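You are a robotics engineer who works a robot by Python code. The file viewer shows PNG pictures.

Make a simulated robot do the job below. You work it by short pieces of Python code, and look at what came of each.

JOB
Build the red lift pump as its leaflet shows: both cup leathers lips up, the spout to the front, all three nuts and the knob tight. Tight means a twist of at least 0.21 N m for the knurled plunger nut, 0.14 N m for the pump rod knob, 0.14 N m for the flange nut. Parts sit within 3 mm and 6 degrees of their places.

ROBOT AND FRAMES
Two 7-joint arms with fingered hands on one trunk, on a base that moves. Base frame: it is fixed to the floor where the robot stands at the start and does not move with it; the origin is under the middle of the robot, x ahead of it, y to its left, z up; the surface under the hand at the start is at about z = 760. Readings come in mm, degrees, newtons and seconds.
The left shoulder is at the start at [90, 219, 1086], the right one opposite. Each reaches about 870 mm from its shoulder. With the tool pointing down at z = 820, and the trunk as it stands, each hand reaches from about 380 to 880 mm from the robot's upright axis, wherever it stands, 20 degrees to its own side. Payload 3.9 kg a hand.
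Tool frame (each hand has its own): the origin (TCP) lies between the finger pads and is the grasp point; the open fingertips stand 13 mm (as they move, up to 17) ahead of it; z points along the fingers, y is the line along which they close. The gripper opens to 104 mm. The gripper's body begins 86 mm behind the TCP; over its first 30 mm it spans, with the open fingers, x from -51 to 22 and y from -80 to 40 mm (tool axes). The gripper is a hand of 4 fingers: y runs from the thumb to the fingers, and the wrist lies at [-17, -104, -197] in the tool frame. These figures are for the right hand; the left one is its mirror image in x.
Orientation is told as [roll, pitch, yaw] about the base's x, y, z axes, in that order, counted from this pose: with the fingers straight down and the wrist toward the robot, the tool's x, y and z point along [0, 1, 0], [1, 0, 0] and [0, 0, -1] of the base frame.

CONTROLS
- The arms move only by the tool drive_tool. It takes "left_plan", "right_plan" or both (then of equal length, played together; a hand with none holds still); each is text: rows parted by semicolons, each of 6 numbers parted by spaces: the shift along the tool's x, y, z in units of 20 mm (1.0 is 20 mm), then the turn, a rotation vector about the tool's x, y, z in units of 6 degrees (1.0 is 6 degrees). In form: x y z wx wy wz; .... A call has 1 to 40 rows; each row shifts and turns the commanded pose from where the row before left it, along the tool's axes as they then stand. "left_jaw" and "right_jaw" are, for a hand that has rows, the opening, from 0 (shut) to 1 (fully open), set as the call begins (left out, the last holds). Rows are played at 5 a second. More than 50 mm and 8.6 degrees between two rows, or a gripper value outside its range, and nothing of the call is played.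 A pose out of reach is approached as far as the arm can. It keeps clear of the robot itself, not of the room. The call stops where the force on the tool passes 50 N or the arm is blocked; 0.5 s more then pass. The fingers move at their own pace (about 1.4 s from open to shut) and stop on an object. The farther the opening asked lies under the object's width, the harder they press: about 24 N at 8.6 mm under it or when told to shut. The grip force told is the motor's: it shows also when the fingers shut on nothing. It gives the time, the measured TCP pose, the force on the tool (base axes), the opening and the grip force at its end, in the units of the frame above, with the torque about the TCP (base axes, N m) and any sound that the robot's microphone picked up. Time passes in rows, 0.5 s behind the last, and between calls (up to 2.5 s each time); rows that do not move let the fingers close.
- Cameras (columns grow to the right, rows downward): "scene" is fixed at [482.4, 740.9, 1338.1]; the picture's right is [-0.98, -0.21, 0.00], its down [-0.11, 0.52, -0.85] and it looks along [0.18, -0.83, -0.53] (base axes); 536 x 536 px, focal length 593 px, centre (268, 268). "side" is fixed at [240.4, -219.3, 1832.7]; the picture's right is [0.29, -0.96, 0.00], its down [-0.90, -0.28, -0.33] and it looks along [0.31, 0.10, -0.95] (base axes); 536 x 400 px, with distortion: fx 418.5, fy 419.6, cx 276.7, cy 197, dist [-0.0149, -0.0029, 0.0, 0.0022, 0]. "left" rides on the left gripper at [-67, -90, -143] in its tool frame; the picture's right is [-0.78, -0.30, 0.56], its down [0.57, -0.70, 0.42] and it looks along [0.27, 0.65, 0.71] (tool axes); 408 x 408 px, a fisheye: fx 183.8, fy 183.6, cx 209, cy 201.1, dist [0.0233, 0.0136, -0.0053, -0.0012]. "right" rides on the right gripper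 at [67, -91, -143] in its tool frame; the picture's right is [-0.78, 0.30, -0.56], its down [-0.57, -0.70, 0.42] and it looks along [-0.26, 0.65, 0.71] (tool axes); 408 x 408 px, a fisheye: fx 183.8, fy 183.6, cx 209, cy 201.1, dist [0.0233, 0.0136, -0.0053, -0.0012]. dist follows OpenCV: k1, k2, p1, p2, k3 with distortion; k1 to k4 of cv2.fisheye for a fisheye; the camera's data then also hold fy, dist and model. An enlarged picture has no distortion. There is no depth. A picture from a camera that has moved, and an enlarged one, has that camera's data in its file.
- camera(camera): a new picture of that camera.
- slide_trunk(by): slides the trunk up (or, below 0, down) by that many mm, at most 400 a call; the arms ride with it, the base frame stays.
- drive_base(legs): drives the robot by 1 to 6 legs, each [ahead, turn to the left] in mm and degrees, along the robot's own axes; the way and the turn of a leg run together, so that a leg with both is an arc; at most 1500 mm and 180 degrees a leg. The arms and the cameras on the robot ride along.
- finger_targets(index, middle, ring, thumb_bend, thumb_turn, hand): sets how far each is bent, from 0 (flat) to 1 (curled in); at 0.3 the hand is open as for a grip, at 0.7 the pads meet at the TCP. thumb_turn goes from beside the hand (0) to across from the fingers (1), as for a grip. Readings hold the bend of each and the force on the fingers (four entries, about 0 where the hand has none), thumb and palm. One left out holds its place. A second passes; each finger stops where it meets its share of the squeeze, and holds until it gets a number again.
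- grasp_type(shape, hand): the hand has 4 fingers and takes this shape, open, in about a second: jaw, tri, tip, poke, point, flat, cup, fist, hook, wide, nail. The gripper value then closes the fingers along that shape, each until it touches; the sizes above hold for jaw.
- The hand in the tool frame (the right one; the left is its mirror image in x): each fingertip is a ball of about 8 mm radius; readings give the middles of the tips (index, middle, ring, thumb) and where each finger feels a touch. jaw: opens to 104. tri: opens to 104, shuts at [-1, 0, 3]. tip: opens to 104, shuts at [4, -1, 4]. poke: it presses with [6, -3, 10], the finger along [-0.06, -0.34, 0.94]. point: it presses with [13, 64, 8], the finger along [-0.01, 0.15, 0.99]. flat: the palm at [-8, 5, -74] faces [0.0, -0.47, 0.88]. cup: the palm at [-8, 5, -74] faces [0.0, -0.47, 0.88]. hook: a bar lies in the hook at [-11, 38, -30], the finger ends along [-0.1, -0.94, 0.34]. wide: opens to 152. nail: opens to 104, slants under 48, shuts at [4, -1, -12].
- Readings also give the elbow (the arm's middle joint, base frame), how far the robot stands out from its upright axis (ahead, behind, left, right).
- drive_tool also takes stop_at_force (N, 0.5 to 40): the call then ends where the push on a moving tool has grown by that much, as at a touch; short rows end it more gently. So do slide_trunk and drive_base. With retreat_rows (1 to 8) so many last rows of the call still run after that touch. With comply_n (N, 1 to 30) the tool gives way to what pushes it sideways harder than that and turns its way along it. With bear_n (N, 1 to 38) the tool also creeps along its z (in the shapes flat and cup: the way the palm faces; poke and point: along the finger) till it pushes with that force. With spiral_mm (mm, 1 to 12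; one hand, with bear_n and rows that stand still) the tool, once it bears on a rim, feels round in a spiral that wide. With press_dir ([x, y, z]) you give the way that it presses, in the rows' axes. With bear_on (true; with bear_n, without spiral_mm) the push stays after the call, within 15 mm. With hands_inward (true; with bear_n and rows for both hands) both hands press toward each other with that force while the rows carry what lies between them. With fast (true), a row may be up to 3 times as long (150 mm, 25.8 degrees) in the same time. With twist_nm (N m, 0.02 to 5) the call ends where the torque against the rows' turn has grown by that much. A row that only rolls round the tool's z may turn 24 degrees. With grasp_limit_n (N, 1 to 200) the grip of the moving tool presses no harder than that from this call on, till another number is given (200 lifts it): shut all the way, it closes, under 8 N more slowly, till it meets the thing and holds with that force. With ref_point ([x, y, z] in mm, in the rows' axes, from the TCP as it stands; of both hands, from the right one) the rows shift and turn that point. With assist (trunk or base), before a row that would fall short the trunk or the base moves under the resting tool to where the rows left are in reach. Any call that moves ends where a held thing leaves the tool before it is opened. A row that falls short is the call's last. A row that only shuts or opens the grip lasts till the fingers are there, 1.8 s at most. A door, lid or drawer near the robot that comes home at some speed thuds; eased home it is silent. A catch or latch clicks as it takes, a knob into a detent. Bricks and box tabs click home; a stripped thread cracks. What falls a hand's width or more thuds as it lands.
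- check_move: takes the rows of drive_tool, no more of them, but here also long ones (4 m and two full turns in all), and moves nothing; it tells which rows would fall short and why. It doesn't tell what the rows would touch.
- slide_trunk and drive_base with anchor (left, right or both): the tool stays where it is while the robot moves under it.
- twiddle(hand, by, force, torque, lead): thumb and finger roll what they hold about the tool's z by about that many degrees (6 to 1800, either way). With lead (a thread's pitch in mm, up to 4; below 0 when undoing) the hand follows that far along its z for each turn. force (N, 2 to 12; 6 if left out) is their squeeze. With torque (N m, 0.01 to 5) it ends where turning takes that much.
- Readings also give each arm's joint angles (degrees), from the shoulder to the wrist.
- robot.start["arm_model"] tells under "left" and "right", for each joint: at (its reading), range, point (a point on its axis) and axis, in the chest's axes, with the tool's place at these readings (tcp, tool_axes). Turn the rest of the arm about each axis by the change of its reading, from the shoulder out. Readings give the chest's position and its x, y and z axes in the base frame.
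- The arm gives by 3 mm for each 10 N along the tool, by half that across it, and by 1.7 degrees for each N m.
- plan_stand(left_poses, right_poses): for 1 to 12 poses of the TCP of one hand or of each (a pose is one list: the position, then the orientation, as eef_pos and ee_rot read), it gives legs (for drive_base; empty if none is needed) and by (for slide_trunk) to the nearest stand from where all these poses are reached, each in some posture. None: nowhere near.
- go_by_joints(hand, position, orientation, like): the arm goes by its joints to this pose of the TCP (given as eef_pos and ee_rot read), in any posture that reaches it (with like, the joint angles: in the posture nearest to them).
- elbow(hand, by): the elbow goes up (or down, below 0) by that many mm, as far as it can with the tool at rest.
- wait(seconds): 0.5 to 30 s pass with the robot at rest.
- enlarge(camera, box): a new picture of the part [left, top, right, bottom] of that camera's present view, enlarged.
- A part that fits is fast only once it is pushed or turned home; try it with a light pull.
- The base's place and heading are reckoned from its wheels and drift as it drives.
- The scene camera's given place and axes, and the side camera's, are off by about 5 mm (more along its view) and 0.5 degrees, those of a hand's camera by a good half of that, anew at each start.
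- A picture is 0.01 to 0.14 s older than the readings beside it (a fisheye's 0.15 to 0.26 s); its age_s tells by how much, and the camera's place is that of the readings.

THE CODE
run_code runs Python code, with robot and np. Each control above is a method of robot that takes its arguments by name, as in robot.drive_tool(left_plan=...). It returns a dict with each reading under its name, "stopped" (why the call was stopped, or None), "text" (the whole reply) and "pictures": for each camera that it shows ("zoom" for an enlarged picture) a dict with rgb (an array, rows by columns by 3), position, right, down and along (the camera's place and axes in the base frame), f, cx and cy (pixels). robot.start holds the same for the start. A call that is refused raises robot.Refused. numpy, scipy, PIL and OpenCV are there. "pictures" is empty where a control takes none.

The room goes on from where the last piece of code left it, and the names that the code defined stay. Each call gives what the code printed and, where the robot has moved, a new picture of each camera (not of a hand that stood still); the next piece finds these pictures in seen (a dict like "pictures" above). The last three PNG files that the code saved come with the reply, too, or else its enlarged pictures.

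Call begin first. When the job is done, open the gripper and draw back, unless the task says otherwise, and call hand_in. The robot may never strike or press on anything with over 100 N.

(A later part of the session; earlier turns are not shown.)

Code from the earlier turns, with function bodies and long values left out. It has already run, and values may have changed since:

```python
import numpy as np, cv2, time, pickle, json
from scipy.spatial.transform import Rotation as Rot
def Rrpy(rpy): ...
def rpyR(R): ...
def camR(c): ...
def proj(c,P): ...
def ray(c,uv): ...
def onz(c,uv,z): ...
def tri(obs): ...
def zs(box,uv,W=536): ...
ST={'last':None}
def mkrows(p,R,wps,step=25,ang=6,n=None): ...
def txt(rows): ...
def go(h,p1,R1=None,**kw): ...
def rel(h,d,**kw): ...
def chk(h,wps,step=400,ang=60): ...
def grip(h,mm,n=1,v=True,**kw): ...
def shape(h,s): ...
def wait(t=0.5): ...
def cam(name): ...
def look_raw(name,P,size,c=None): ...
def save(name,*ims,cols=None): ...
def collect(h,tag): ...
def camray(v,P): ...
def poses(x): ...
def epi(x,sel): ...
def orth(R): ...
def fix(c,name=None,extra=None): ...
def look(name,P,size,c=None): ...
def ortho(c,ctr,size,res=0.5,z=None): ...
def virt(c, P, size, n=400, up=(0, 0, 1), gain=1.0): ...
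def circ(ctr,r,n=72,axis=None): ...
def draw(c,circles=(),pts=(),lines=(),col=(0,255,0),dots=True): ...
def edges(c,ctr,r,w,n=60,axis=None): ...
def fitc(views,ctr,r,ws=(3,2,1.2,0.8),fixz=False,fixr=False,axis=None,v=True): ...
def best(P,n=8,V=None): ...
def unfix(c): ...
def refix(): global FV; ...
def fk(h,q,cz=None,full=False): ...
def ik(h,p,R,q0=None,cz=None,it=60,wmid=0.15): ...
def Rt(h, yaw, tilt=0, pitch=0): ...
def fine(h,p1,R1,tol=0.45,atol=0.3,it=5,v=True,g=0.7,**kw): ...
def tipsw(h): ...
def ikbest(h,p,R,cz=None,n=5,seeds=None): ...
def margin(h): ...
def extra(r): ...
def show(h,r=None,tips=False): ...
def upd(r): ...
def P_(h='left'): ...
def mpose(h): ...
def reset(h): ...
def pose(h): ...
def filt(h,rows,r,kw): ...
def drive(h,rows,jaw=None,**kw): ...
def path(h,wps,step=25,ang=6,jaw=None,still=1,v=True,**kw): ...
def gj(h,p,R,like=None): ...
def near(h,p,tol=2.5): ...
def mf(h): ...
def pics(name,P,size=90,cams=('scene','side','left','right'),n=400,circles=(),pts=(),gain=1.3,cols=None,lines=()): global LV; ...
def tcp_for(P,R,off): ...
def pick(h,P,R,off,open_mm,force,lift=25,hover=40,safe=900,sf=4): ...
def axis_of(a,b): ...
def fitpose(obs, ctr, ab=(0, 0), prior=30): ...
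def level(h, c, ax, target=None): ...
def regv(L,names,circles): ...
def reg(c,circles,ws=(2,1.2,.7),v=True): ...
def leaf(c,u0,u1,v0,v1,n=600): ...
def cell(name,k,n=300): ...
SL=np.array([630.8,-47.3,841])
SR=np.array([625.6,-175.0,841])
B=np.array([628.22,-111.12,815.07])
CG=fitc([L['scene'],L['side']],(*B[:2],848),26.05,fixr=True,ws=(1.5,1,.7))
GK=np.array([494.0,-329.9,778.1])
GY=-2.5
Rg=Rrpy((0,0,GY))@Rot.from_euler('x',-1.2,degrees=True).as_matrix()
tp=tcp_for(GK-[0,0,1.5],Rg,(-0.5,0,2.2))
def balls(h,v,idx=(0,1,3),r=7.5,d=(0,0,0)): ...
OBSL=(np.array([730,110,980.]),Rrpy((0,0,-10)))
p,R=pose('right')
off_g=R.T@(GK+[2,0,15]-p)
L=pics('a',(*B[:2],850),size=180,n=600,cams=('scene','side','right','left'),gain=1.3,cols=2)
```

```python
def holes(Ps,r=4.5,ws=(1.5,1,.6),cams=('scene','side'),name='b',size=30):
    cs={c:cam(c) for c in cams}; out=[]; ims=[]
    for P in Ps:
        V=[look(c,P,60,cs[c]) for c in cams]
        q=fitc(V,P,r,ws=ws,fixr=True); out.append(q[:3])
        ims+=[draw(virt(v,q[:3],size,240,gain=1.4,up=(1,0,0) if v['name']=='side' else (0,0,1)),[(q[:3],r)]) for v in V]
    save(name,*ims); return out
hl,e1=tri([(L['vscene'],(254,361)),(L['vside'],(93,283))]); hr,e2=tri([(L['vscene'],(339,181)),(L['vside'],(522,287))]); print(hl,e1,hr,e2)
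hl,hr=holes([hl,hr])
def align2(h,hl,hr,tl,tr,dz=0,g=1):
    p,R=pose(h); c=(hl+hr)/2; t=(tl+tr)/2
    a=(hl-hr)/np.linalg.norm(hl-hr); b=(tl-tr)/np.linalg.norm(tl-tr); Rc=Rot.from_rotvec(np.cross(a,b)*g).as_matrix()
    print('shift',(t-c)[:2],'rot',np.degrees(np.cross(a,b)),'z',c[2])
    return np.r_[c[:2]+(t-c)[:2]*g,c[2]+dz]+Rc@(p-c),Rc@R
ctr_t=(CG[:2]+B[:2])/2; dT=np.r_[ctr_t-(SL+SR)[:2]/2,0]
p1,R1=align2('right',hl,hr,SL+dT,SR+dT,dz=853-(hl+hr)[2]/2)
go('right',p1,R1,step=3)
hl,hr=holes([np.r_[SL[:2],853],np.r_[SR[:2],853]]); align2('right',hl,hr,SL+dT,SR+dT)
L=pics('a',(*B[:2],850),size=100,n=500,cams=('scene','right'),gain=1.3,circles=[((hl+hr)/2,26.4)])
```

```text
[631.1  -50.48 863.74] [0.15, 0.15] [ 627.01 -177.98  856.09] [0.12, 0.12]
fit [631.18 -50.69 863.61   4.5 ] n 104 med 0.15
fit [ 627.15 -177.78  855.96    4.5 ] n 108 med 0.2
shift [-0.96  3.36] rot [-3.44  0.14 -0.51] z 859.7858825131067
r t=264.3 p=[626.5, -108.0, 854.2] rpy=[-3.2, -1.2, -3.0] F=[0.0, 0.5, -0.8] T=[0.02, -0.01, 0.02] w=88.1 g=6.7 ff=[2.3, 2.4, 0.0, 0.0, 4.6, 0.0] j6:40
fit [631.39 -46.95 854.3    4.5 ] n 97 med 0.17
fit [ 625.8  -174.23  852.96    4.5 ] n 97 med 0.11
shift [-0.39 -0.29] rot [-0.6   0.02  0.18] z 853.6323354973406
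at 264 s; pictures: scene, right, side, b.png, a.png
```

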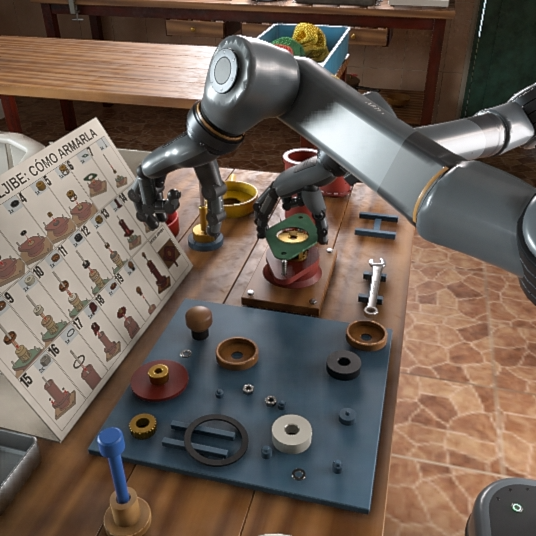

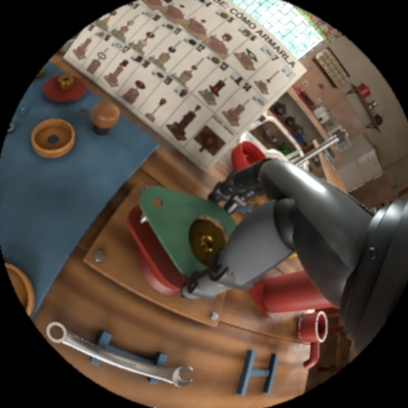

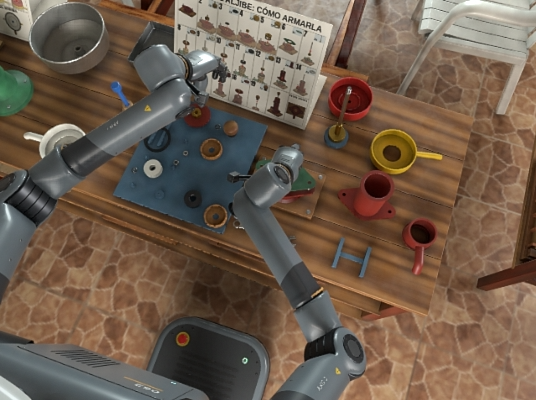

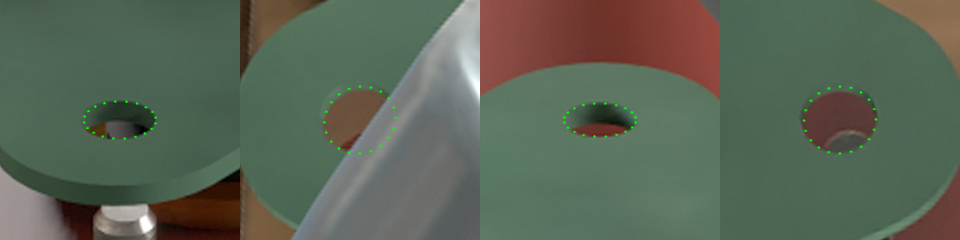

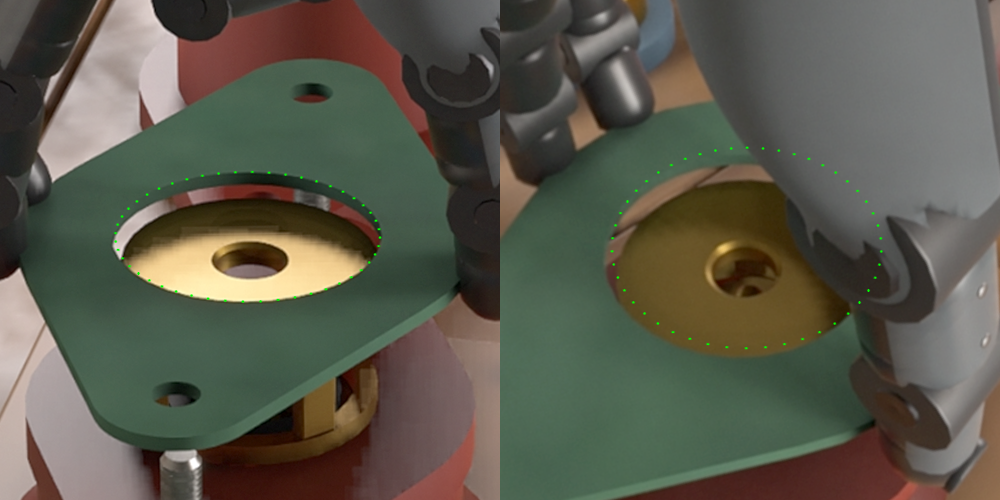

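```python
p1,R1=align2('right',hl,hr,SL+dT+[0,.1,0],SR+dT+[0,.1,0],dz=-1)
go('right',p1,R1,step=3)
r=rel('right',(0,0,-6.5),step=1,stop_at_force=2)
hl,hr=holes([np.r_[SL[:2],846],np.r_[SR[:2],846]]); align2('right',hl,hr,SL,SR)
L=pics('a',(*B[:2],845),size=100,n=500,cams=('scene','right'),gain=1.3,circles=[((hl+hr)/2,26.4)])
```

```text
shift [-0.39 -0.19] rot [-0.6   0.02  0.18] z 853.6323354973406
r t=264.9 p=[627.6, -106.9, 853.1] rpy=[-4.0, -1.4, -3.0] F=[-0.7, -0.6, -0.3] T=[0.0, -0.03, -0.01] w=88.1 g=5.9 ff=[2.4, 2.4, 0.1, 0.1, 4.6, 0.0] j6:40
r t=266.9 p=[627.0, -107.6, 846.5] rpy=[-4.0, -1.3, -3.0] F=[-0.5, 0.4, -1.3] T=[0.0, -0.01, 0.03] w=88.1 g=5.7 ff=[2.2, 2.5, 0.1, 0.0, 4.6, 0.0] j6:41
fit [631.82 -48.73 844.13   4.5 ] n 76 med 0.16
fit [ 625.72 -173.73  846.      4.5 ] n 98 med 0.15
shift [-0.57  0.08] rot [ 0.86 -0.03  0.46] z 845.0650168597845
at 267 s; pictures: scene, right, side, b.png, a.png
```

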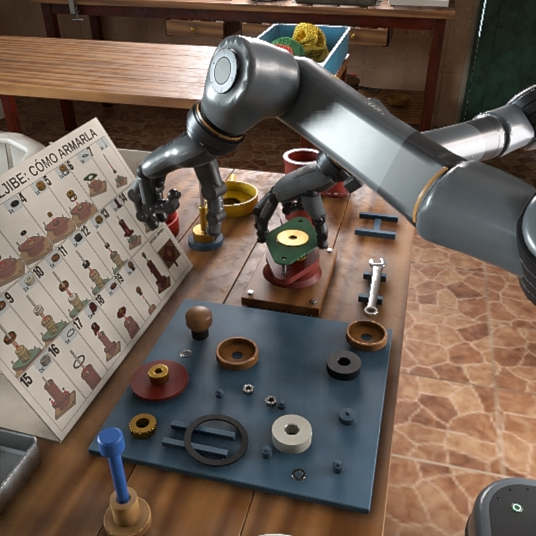

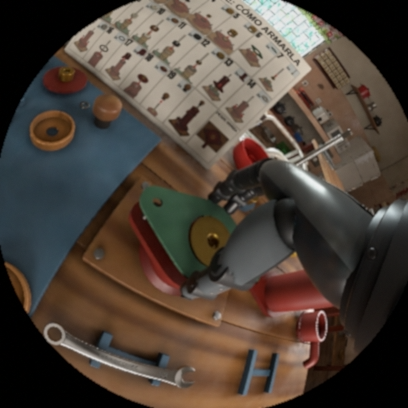

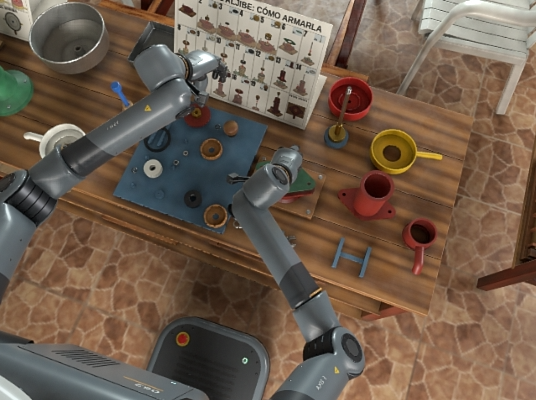

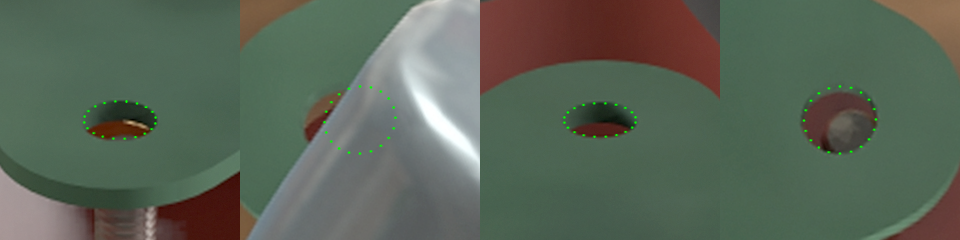

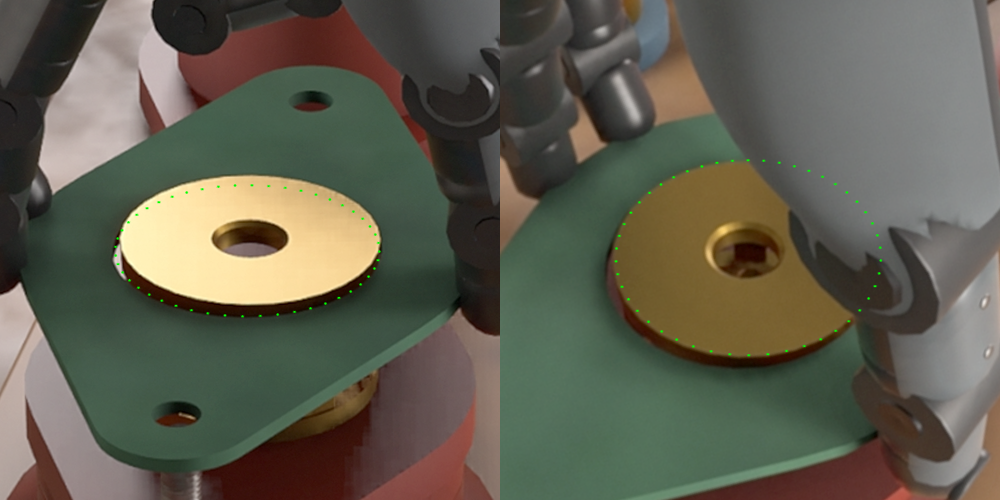

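```python
p,R=pose('right')
go('right',p+[-0.5,-0.3,0],Rot.from_euler('z',0.2,degrees=True).as_matrix()@R,step=3)
r=rel('right',(0,0,-9),step=1,stop_at_force=2)
L=pics('a',(*B[:2],838),size=150,n=600,cams=('scene','right'),gain=1.3)
```

```text
r t=267.4 p=[626.0, -107.9, 845.4] rpy=[-4.0, -1.2, -2.6] F=[0.1, -0.1, 0.0] T=[0.02, -0.01, 0.0] w=88.1 g=5.6 ff=[2.2, 2.6, 0.0, 0.0, 4.7, 0.0] j6:41
r t=269.6 p=[625.6, -107.3, 837.4] rpy=[-4.0, -1.2, -2.7] F=[-0.9, -0.2, -0.3] T=[0.04, -0.06, -0.07] w=88.1 g=6.1 ff=[2.1, 2.1, 0.0, 0.1, 4.1, 0.0] j6:42
at 270 s; pictures: scene, right, side, a.png
```

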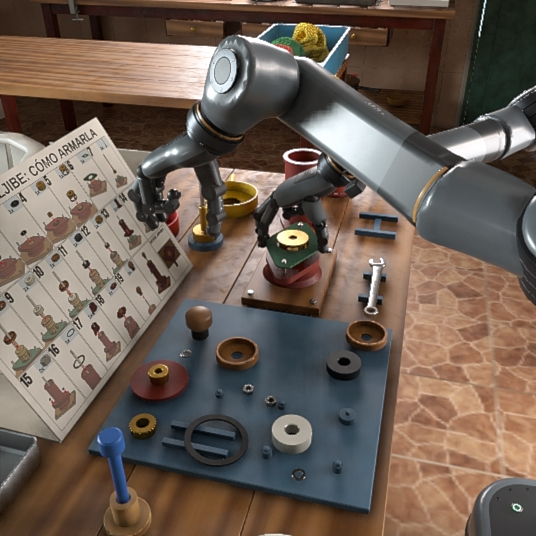

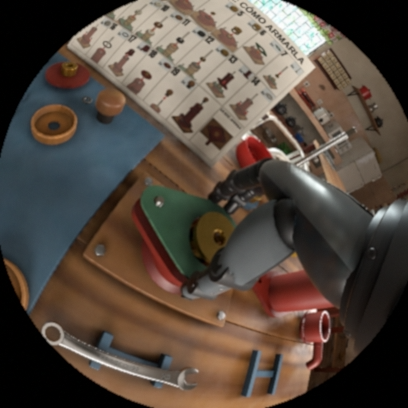

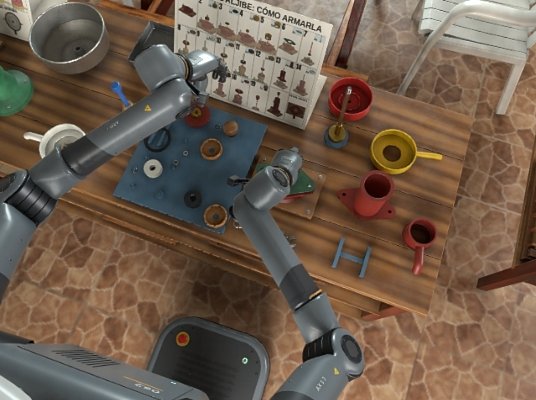

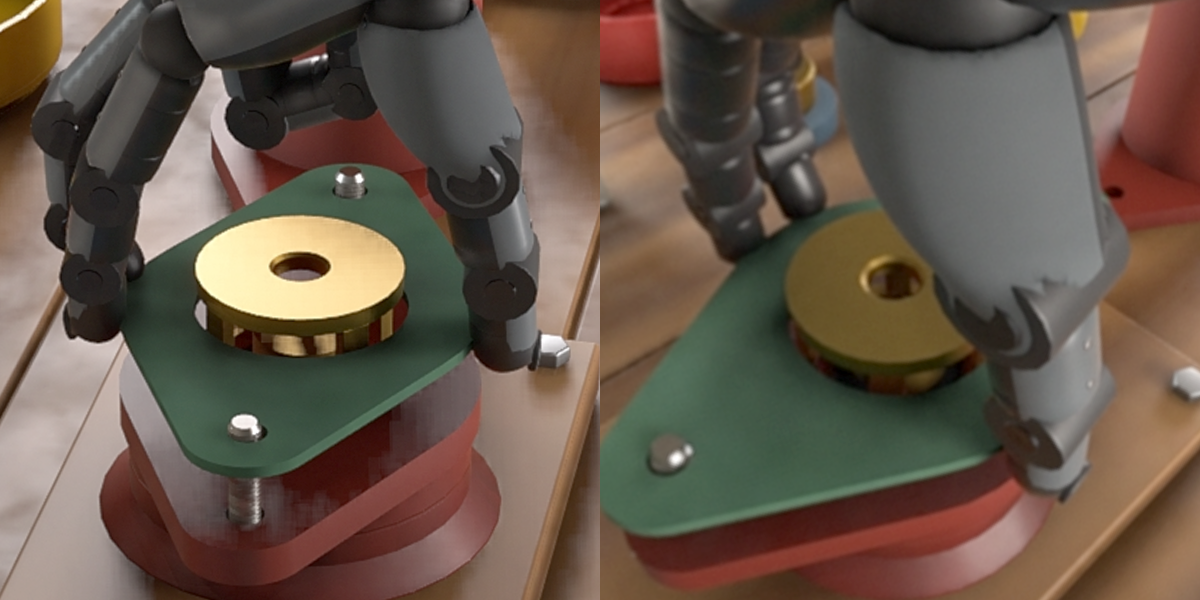

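```python
r=rel('right',(0.2,0,-19),step=1.5,stop_at_force=2.5)
grip('right',102,n=3)
rel('right',(0,0,70),step=12)
p,R=pose('right')
go('right',(600,-330,1080),Rrpy((0,0,0)),v=False)
L=pics('a',(*B[:2],825),size=170,n=600,cams=('scene','side'),gain=1.3,circles=[(B+[0,0,3],26.4),((*SL[:2],818),4.5),((*SR[:2],818),4.5)])
V=[look(c,(*B[:2],848),80) for c in('scene','side')]
CG=fitc(V,(*B[:2],848),26.05,fixr=True,ws=(1.5,1,.7))
csc=cam('scene');csd=cam('side')
V=[look(c,(813.5,-204,792),80) for c in('scene','side')]
RF=fitc(V+best((813.5,-204,792),4),(813.5,-204,792),23.5,ws=(2,1.5,1,.7))
W=[look(c,(813.5,-204,1008),60) for c in('scene','side')]
save('b',*[draw(virt(v,RF[:3],80,300),[(RF[:3],RF[3])]) for v in V],*[draw(virt(v,(*RF[:2],1008),40,300),[((*RF[:2],1009),3.5)]) for v in W])
```

```text
r t=272.6 p=[625.5, -108.4, 817.4] rpy=[-4.0, -1.3, -2.6] F=[-0.7, -0.4, 1.6] T=[0.01, -0.04, -0.03] w=88.2 g=6.3 ff=[1.8, 2.3, 0.0, 0.1, 4.1, 0.1] j6:45
r t=274.4 p=[626.7, -107.5, 817.1] rpy=[-4.0, -1.2, -2.6] F=[0.5, -0.1, 0.6] T=[0.0, -0.04, 0.02] w=98.9 g=0.1 ff=[0.0, 0.0, 0.0, 0.0, 0.0, 0.0] j6:45
   tips=[[12.0, 57.7, 3.0], [-10.8, 58.6, 3.4], [-29.4, -6.9, -54.0], [-0.3, -59.6, 1.4]] bend=[0.31, 0.31, 0.95, 0.32, 0.98]
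r t=276.0 p=[626.1, -108.0, 889.1] rpy=[-4.0, -1.3, -2.6] F=[0.3, -0.7, -0.4] T=[0.02, -0.01, -0.03] w=98.9 g=0.0 ff=[0.0, 0.1, 0.1, 0.0, 0.1, 0.0] j6:36
fit [ 628.2  -110.74  847.84   26.05] n 113 med 0.12
fit [ 813.72 -203.62  792.27   24.03] n 272 med 0.23
at 279 s; pictures: scene, right, side, a.png, b.png
```

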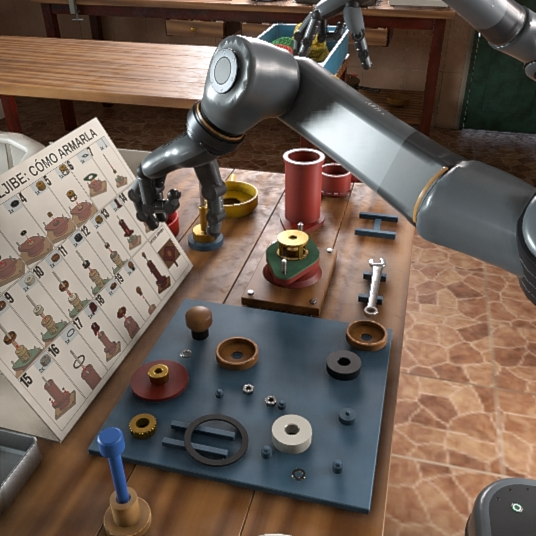

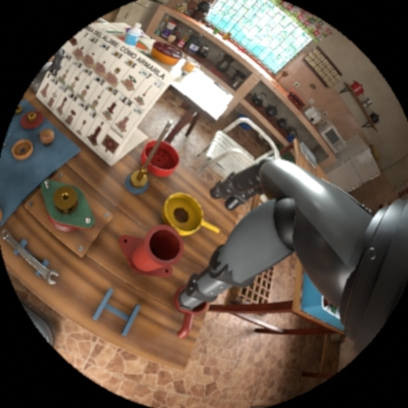

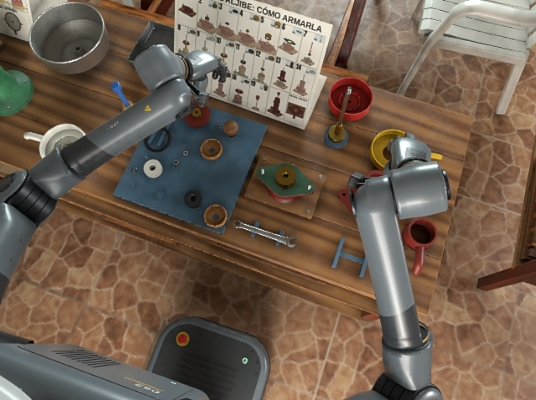

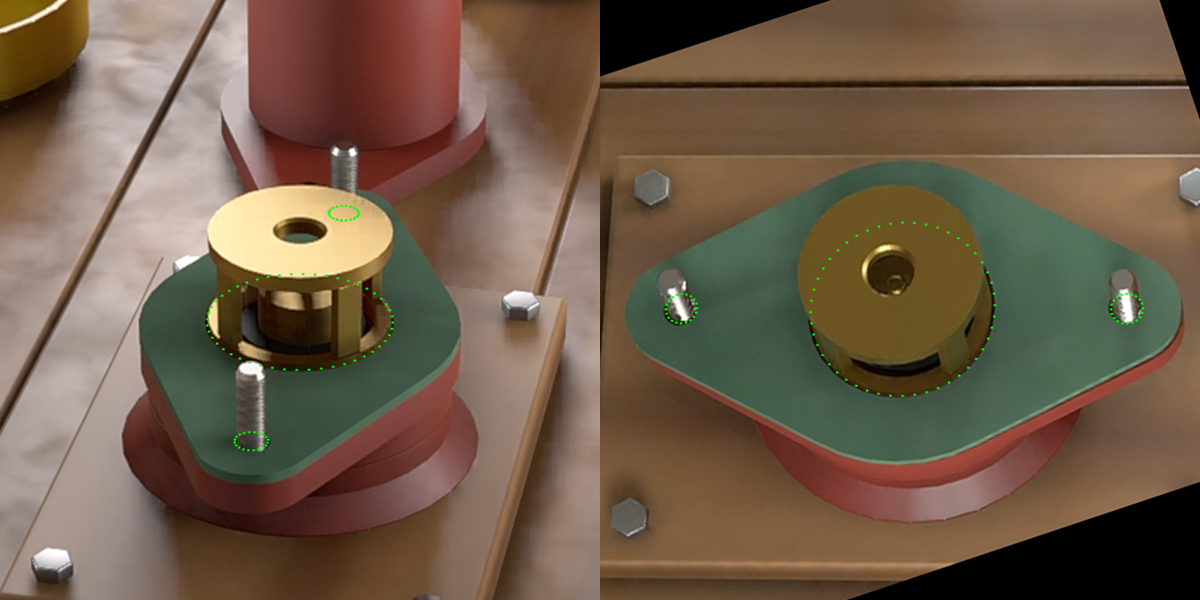

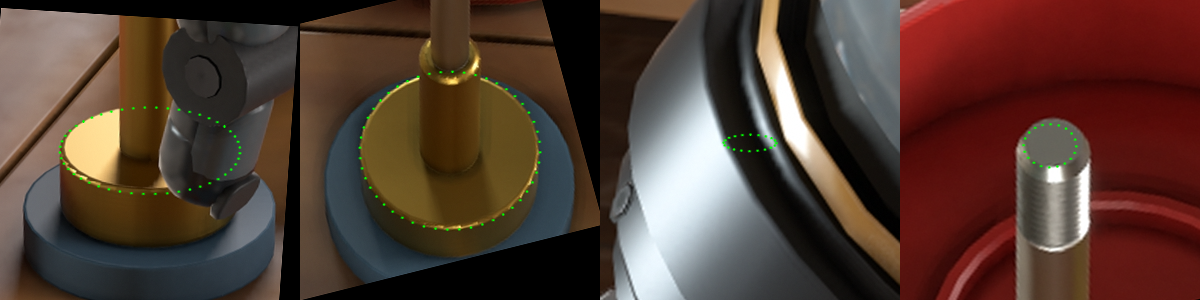

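```python
OBSL=(np.array([490,90,930.]),Rrpy((0,0,-15)))
path('left',[((600,100,980),OBSL[1]),OBSL],v=True)
grip('right',36,v=False)
ROD=np.array([813.8,-203.7])
Rr=Rrpy((0,0,0))
tp=tcp_for((*ROD,985),Rr,(-3,1.5,3))
path('right',[((700,-260,1080),Rr),(tp+[0,0,70],Rr),(tp+[0,0,45],Rr)],step=20); near('right',tp+[0,0,45],3)
go('right',tp,Rr,step=8); show('right',tips=True)
L=pics('a',(*ROD,990),size=80,n=500,cams=('scene','right','left'),gain=1.5)
save('a',*[draw(L['v'+c],balls('right',L['v'+c]),lines=[((*ROD,950),(*ROD,1009))]) for c in('scene','right','left')])
```

```text
l t=281.7 p=[490.1, 88.8, 928.8] rpy=[-0.2, 0.0, -14.6] F=[-0.4, -0.3, 0.5] T=[0.03, 0.03, 0.0] w=63.5 g=0.0 ff=[0.0, 0.0, 0.0, 0.0, 0.0, 0.1] j4:13
r t=287.4 p=[812.9, -199.2, 1031.9] rpy=[-0.1, -0.1, 0.2] F=[0.3, -0.6, 0.1] T=[0.01, 0.05, -0.02] w=36.6 g=0.0 ff=[0.0, 0.0, 0.1, 0.0, 0.0, 0.0] j4:45
r t=289.3 p=[811.1, -201.5, 986.5] rpy=[-0.1, -0.1, 0.2] F=[-0.5, -0.3, -0.4] T=[0.04, -0.01, 0.0] w=36.6 g=0.1 ff=[0.0, 0.0, 0.1, 0.0, 0.0, 0.0] j4:44
r t=289.3 p=[811.1, -201.5, 986.5] rpy=[-0.1, -0.1, 0.2] F=[-0.5, -0.3, -0.4] T=[0.04, -0.01, 0.0] w=36.6 g=0.1 ff=[0.0, 0.0, 0.1, 0.0, 0.0, 0.0] j4:44
   tips=[[8.9, 25.8, 2.9], [-10.7, 26.0, 4.0], [-29.4, -6.9, -54.0], [-0.4, -27.1, 3.2]] bend=[0.57, 0.56, 0.95, 0.56, 1.0]
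at 289 s; pictures: scene, right, left, side, a.png
```

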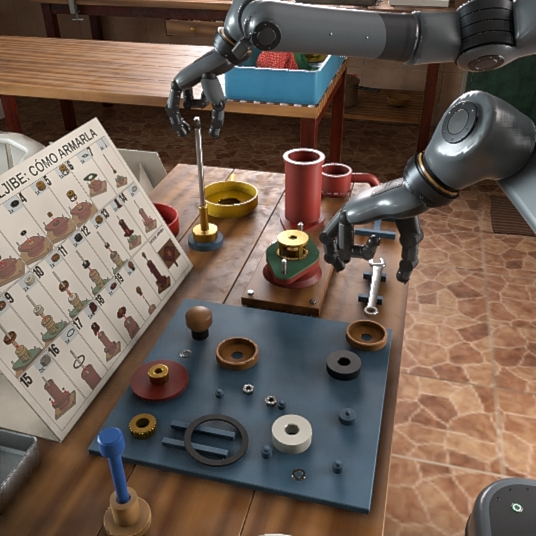

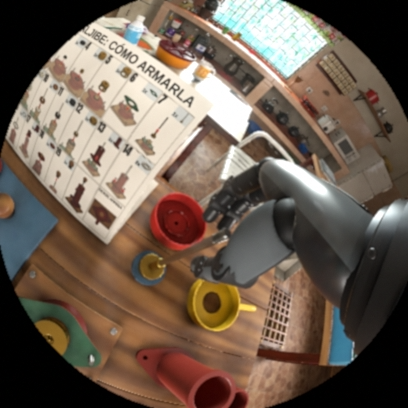

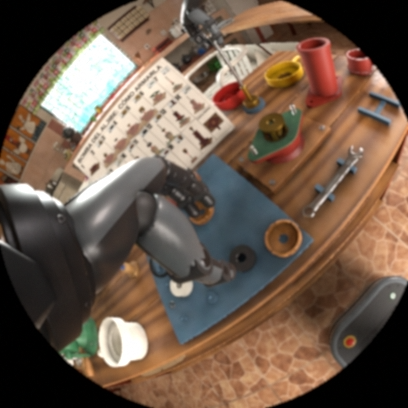

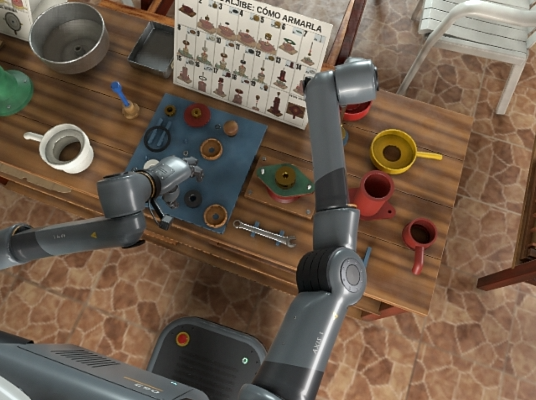

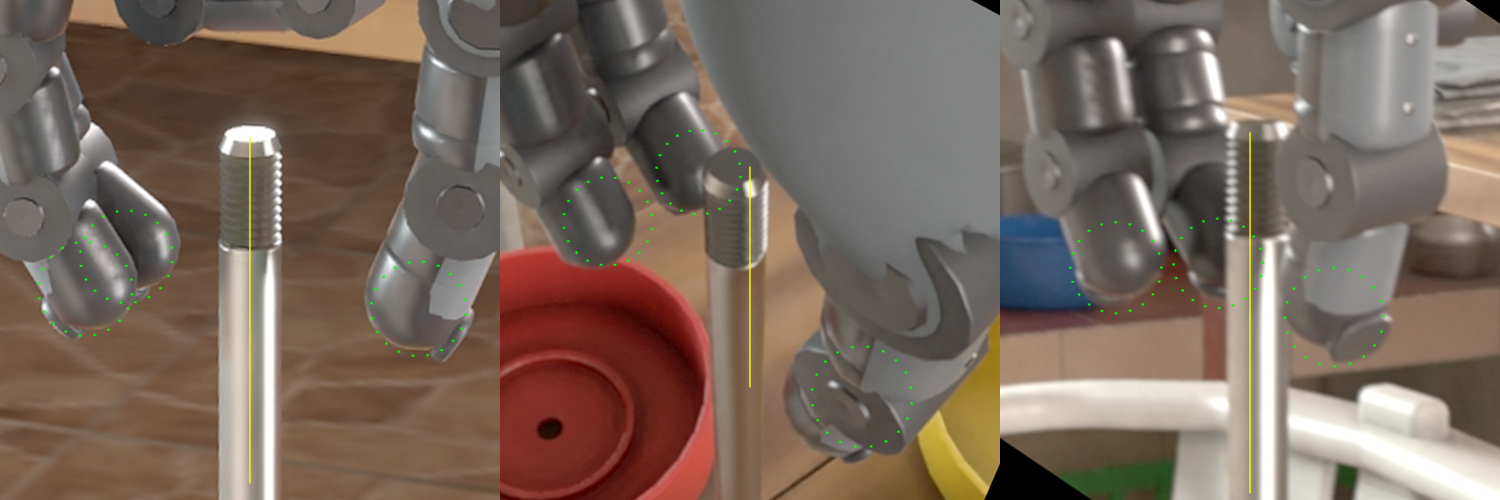

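```python
rel('right',(0.3,-2.3,0),step=3)
grip('right',16,n=3,grasp_limit_n=6)
grip('right',0,n=4,grasp_limit_n=6)
L=pics('a',(*ROD,990),size=80,n=400,cams=('scene','right','left'),gain=1.5,lines=[((*ROD,950),(*ROD,1009))])
L=pics('b',(*ROD,800),size=100,n=400,cams=('scene','right'),gain=1.3,circles=[(RF[:3],24)])
```

```text
r t=289.8 p=[811.5, -202.7, 986.9] rpy=[-0.1, -0.1, 0.2] F=[-0.5, -0.4, -0.2] T=[0.02, 0.02, -0.01] w=36.6 g=0.1 ff=[0.1, 0.0, 0.0, 0.1, 0.0, 0.0] j4:44
r t=291.2 p=[811.4, -202.7, 986.8] rpy=[-0.1, -0.1, 0.2] F=[-0.3, -0.1, 0.1] T=[-0.02, -0.03, -0.01] w=15.8 g=0.0 ff=[0.0, 0.1, 0.0, 0.0, 0.1, 0.0] j4:44
   tips=[[8.3, 14.6, 4.4], [-11.0, 14.9, 4.8], [-29.4, -6.9, -54.0], [-0.2, -17.1, 2.9]] bend=[0.65, 0.64, 0.95, 0.64, 1.0]
r t=293.1 p=[811.8, -202.5, 986.7] rpy=[-0.1, -0.1, 0.2] F=[0.1, 0.2, -0.3] T=[-0.01, 0.0, 0.01] w=1.3 g=5.8 ff=[2.6, 2.5, 0.1, 0.0, 4.9, 0.0] j4:44
   tips=[[6.8, 8.5, 4.0], [-11.5, 8.0, 4.0], [-29.8, -5.5, -62.3], [0.2, -9.0, 2.4]] bend=[0.7, 0.7, 1.0, 0.7, 1.0]
at 293 s; pictures: scene, right, side, a.png, b.png
```

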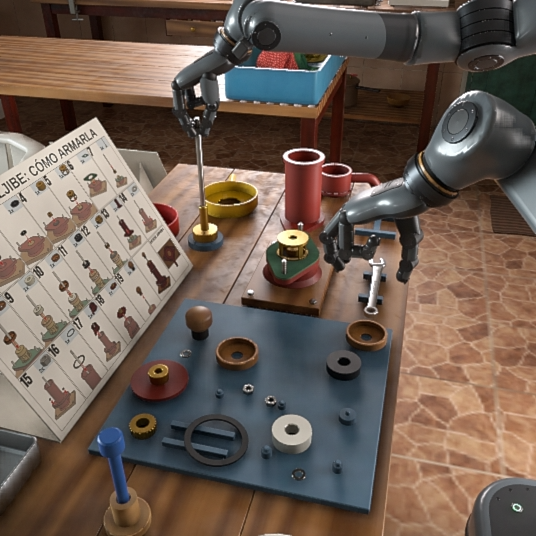

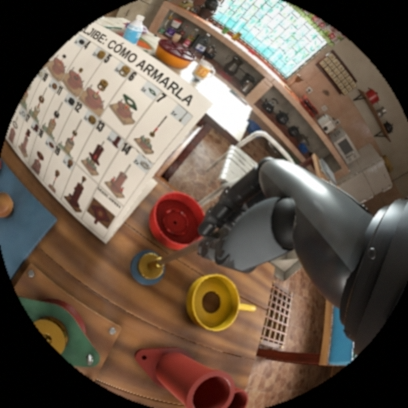

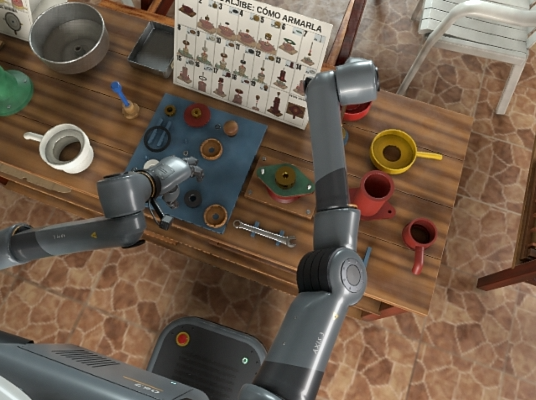

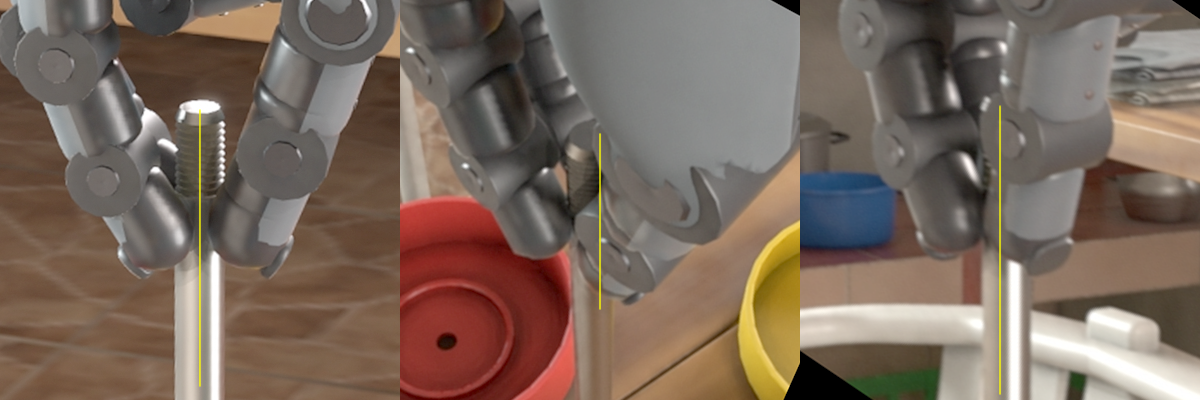

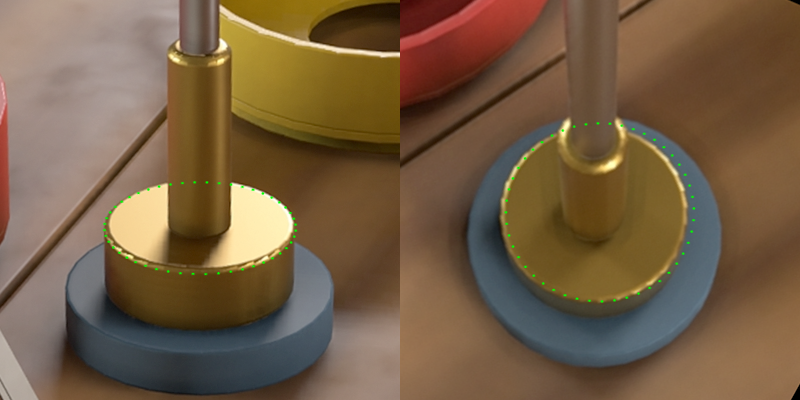

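```python
wait(1); f0=mf('right')
rel('right',(0,0,10),step=2); wait(2); print(f0,mf('right')); show('right',tips=True)
L=pics('a',(*ROD,1000),size=80,n=400,cams=('scene','left'),gain=1.5,lines=[((*ROD,960),(*ROD,1019))])
L=pics('b',(*ROD,800),size=100,n=400,cams=('scene','left'),gain=1.3,circles=[(RF[:3]+[0,0,10],24)])
```

```text
r t=296.2 p=[811.3, -202.1, 997.5] rpy=[-0.1, 0.0, 0.2] F=[0.3, -0.3, -3.5] T=[0.03, 0.02, -0.02] w=1.2 g=6.2 ff=[2.8, 3.3, 0.1, 0.0, 4.1, 0.1] j4:45
[-0.26, 0.27, 0.19] [-0.01, 0.0, -4.32]
r t=298.2 p=[811.3, -202.2, 997.4] rpy=[-0.1, 0.0, 0.2] F=[0.0, 0.0, -3.4] T=[-0.01, 0.03, -0.02] w=1.2 g=5.7 ff=[2.9, 3.2, 0.0, 0.0, 4.0, 0.0] j4:45
   tips=[[6.8, 8.5, 4.0], [-11.5, 8.0, 4.0], [-29.7, -5.0, -63.6], [0.2, -9.0, 2.4]] bend=[0.69, 0.7, 1.0, 0.7, 1.0]
at 298 s; pictures: scene, right, side, a.png, b.png
```

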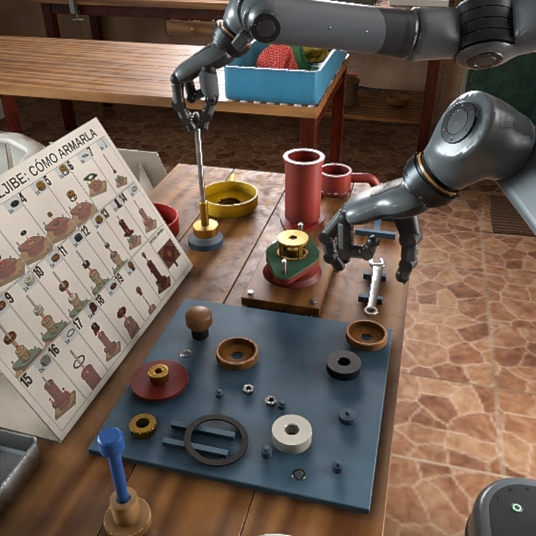

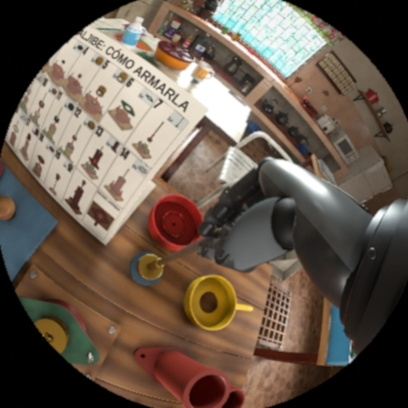

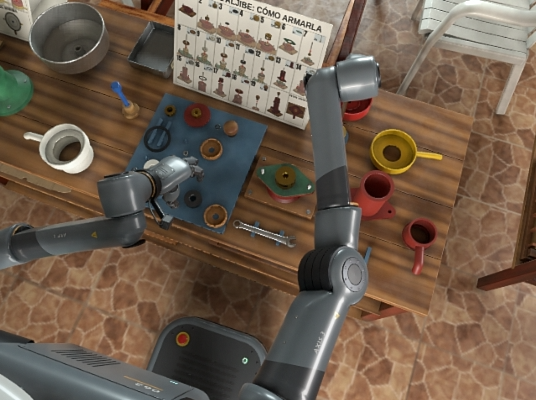

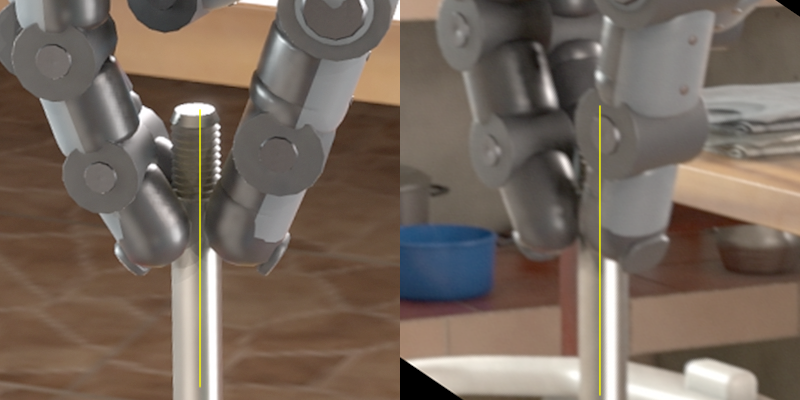

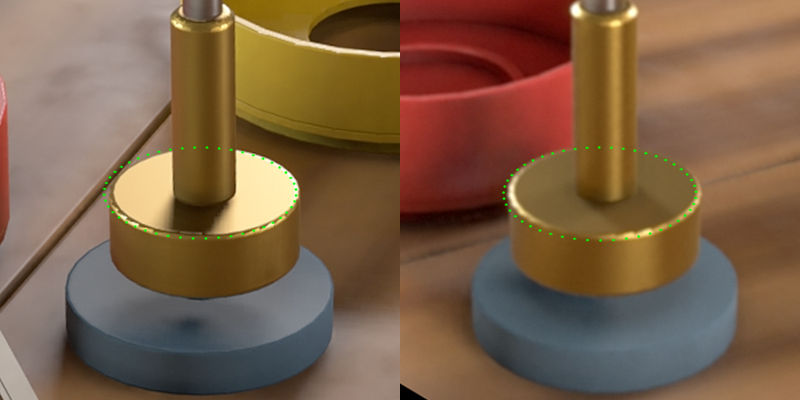

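```python
grip('right',0,n=2,grasp_limit_n=9)
rel('right',(0,0,25),step=4); wait(1); print(mf('right')); show('right',tips=True)
L=pics('b',(*ROD,800),size=100,n=400,cams=('scene','left'),gain=1.3,circles=[(RF[:3]+[0,0,35],24)])
```

```text
r t=298.8 p=[811.4, -202.2, 997.4] rpy=[-0.1, 0.0, 0.2] F=[-0.6, -0.8, -4.8] T=[0.0, 0.01, 0.0] w=1.9 g=9.0 ff=[3.9, 4.6, 0.0, 0.0, 6.2, 0.0] j4:45
   tips=[[6.9, 8.1, 4.2], [-11.5, 8.0, 4.0], [-29.7, -5.0, -63.6], [0.5, -7.4, 2.6]] bend=[0.7, 0.7, 1.0, 0.69, 1.0]
r t=300.5 p=[811.7, -202.3, 1022.4] rpy=[-0.1, -0.1, 0.2] F=[-0.2, -0.9, -4.2] T=[0.0, 0.0, 0.01] w=0.8 g=8.7 ff=[4.1, 4.7, 0.0, 0.0, 6.4, 0.0] j4:46
[0.0, 0.29, -4.47]
r t=301.5 p=[811.8, -202.4, 1022.1] rpy=[-0.1, 0.0, 0.2] F=[-0.5, -0.3, -4.2] T=[-0.01, -0.03, 0.01] w=0.8 g=9.2 ff=[3.9, 4.8, 0.0, 0.0, 6.3, 0.1] j4:46
   tips=[[6.9, 8.1, 4.2], [-11.5, 8.0, 4.0], [-29.7, -5.0, -63.6], [0.3, -7.7, 2.8]] bend=[0.7, 0.7, 1.0, 0.7, 1.0]
at 302 s; pictures: scene, right, side, b.png
```

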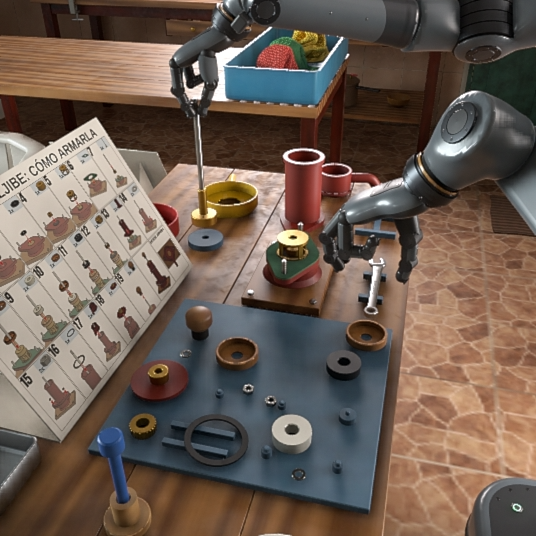

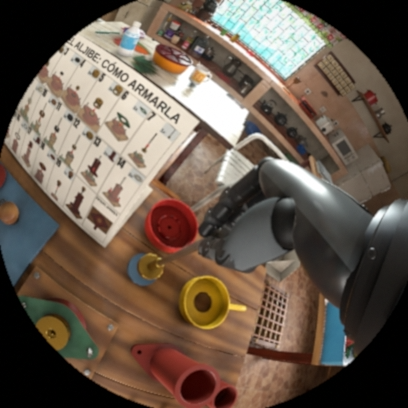

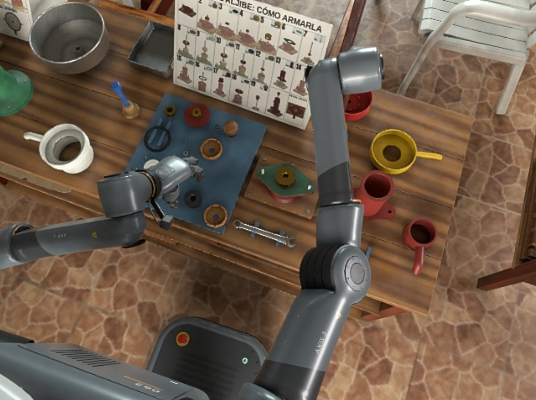

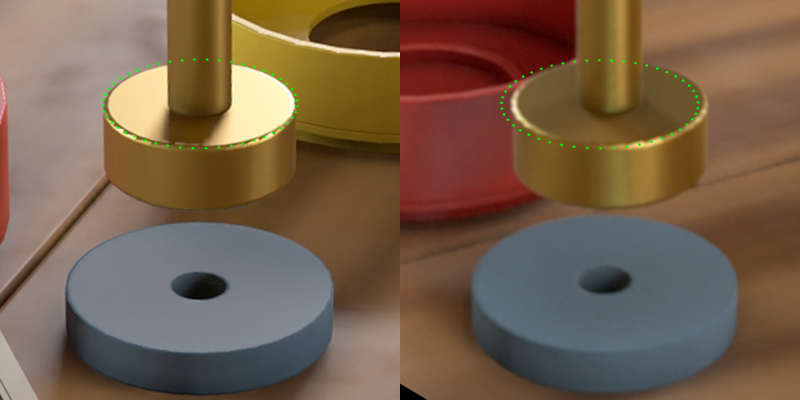

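```python
p,R=pose('right'); foot=RF[:3]+[0,-1,34.5]; d=p-foot
path('right',[(np.r_[p[:2],895+d[2]],R)],step=6,v=False)
path('right',[(np.r_[CG[:2],895]+d,R)],step=8); 
go('right',np.r_[CG[:2],878]+d,R,step=4); wait(1.5); show('right',tips=True); print(mf('right'))
L=pics('a',(*CG[:2],865),size=100,n=500,cams=('scene','left','right','side'),gain=1.3)
regv(L,['left'],[(CG[:3],26.05)])
q=fitc([L['scene'],L['left']],(*CG[:2],878),24,fixr=True,ws=(3,2,1,.7))
save('a',*[draw(L['v'+c],[(q[:3],24),(q[:3]-[0,0,17],24),(CG[:3],26.05)],pts=[q[:3]]) for c in('scene','left','right','side')],cols=2)
```

```text
r t=310.0 p=[625.2, -108.6, 1089.9] rpy=[0.3, 0.2, 0.2] F=[0.0, 0.2, -4.5] T=[-0.01, 0.0, 0.01] w=0.7 g=9.1 ff=[4.3, 4.9, 0.1, 0.1, 6.2, 0.0] j6:15
r t=311.4 p=[625.4, -108.9, 1074.8] rpy=[0.2, 0.2, 0.2] F=[-1.0, 0.1, -4.8] T=[0.0, -0.01, 0.03] w=0.7 g=9.4 ff=[4.3, 5.1, 0.1, 0.0, 6.1, 0.1] j6:17
r t=312.9 p=[625.4, -109.0, 1075.0] rpy=[0.2, 0.2, 0.2] F=[0.6, 0.5, -4.8] T=[0.0, 0.02, 0.01] w=0.7 g=8.7 ff=[4.3, 5.1, 0.0, 0.1, 6.2, 0.1] j6:17
   tips=[[6.9, 8.1, 4.2], [-11.5, 8.0, 4.0], [-29.7, -5.0, -63.6], [0.3, -7.7, 2.8]] bend=[0.7, 0.69, 1.0, 0.7, 1.0]
[-0.2, 0.19, -4.67]
reg left [ 0.47  1.23 -0.36] 28
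fit [ 627.13 -109.16  879.85   24.  ] n 69 med 0.21
at 313 s; pictures: scene, right, side, a.png
```

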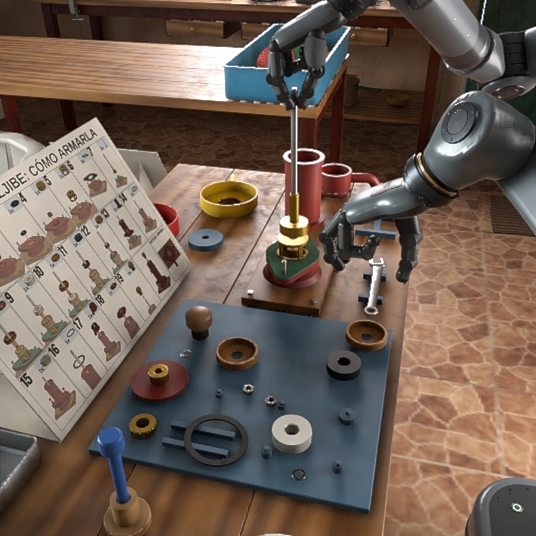

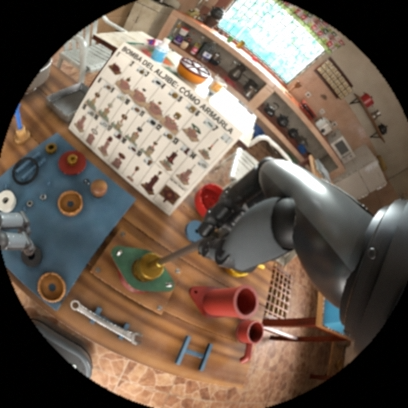

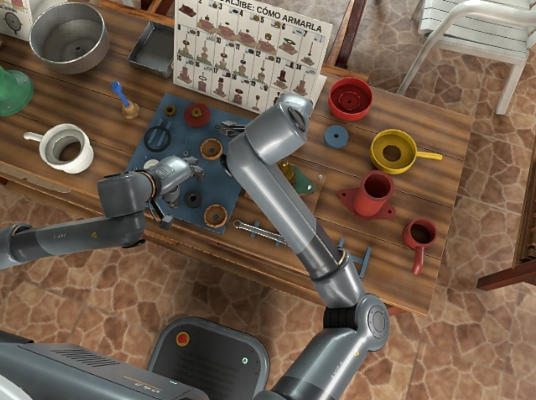

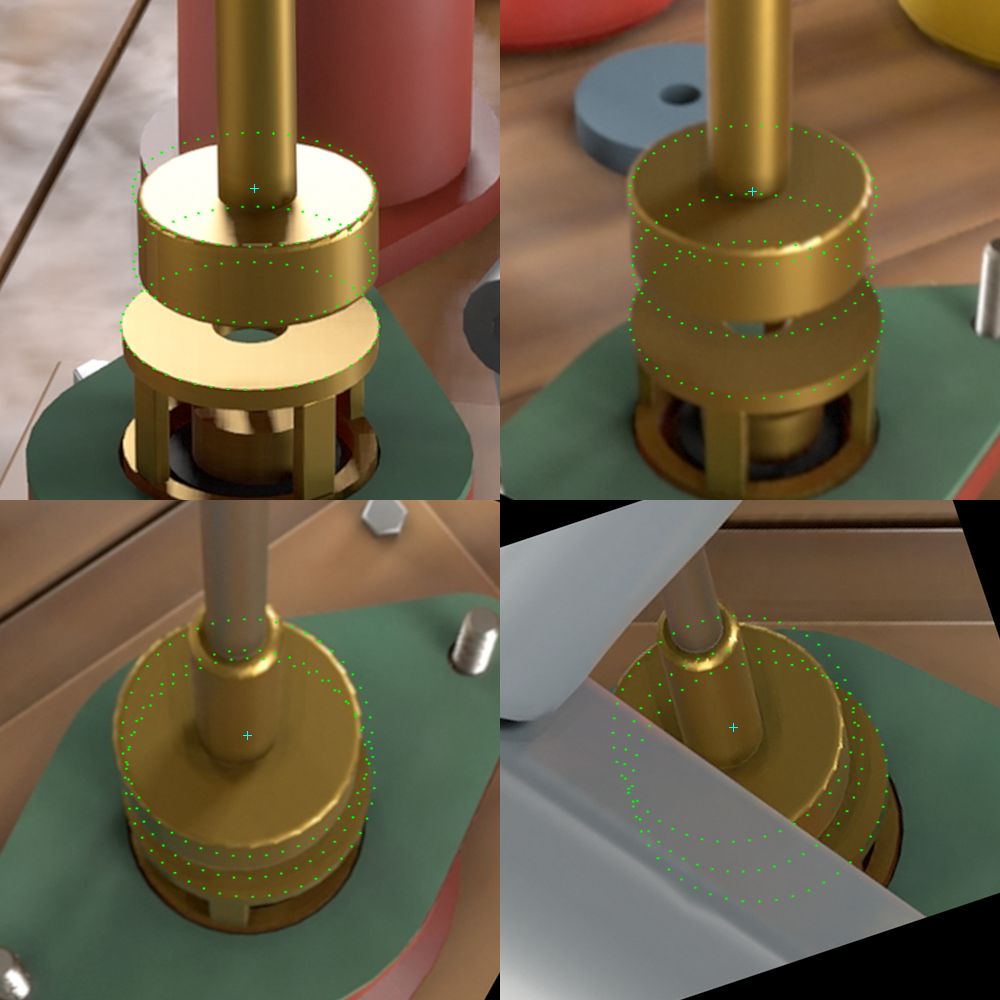

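```python
P,e=tri([(L['vscene'],(257.5,192)),(L['vleft'],(249,184)),(L['vside'],(228,233))]); print(P,e)
rel('right',np.r_[CG[:2]-P[:2],-5],step=2); wait(1)
L=pics('a',(*CG[:2],860),size=100,n=500,cams=('scene','left','side'),gain=1.3)
regv(L,['left'],[(CG[:3],26.05)])
Pz=np.r_[CG[:2],P[2]-5]
save('a',*[draw(L['v'+c],[(Pz,23),(Pz,8),(CG[:3],26.05)]) for c in('scene','left','side')])
```

```text
[ 626.32 -107.95  880.86] [0.96, 1.32, 0.62]
r t=314.1 p=[626.0, -112.0, 1068.8] rpy=[0.2, 0.3, 0.2] F=[-0.3, 0.0, -4.8] T=[0.01, 0.04, 0.0] w=0.7 g=8.8 ff=[4.4, 5.4, 0.0, 0.0, 6.1, 0.1] j6:18
reg left [-0.03  1.61 -1.15] 46
at 315 s; pictures: scene, right, side, a.png
```

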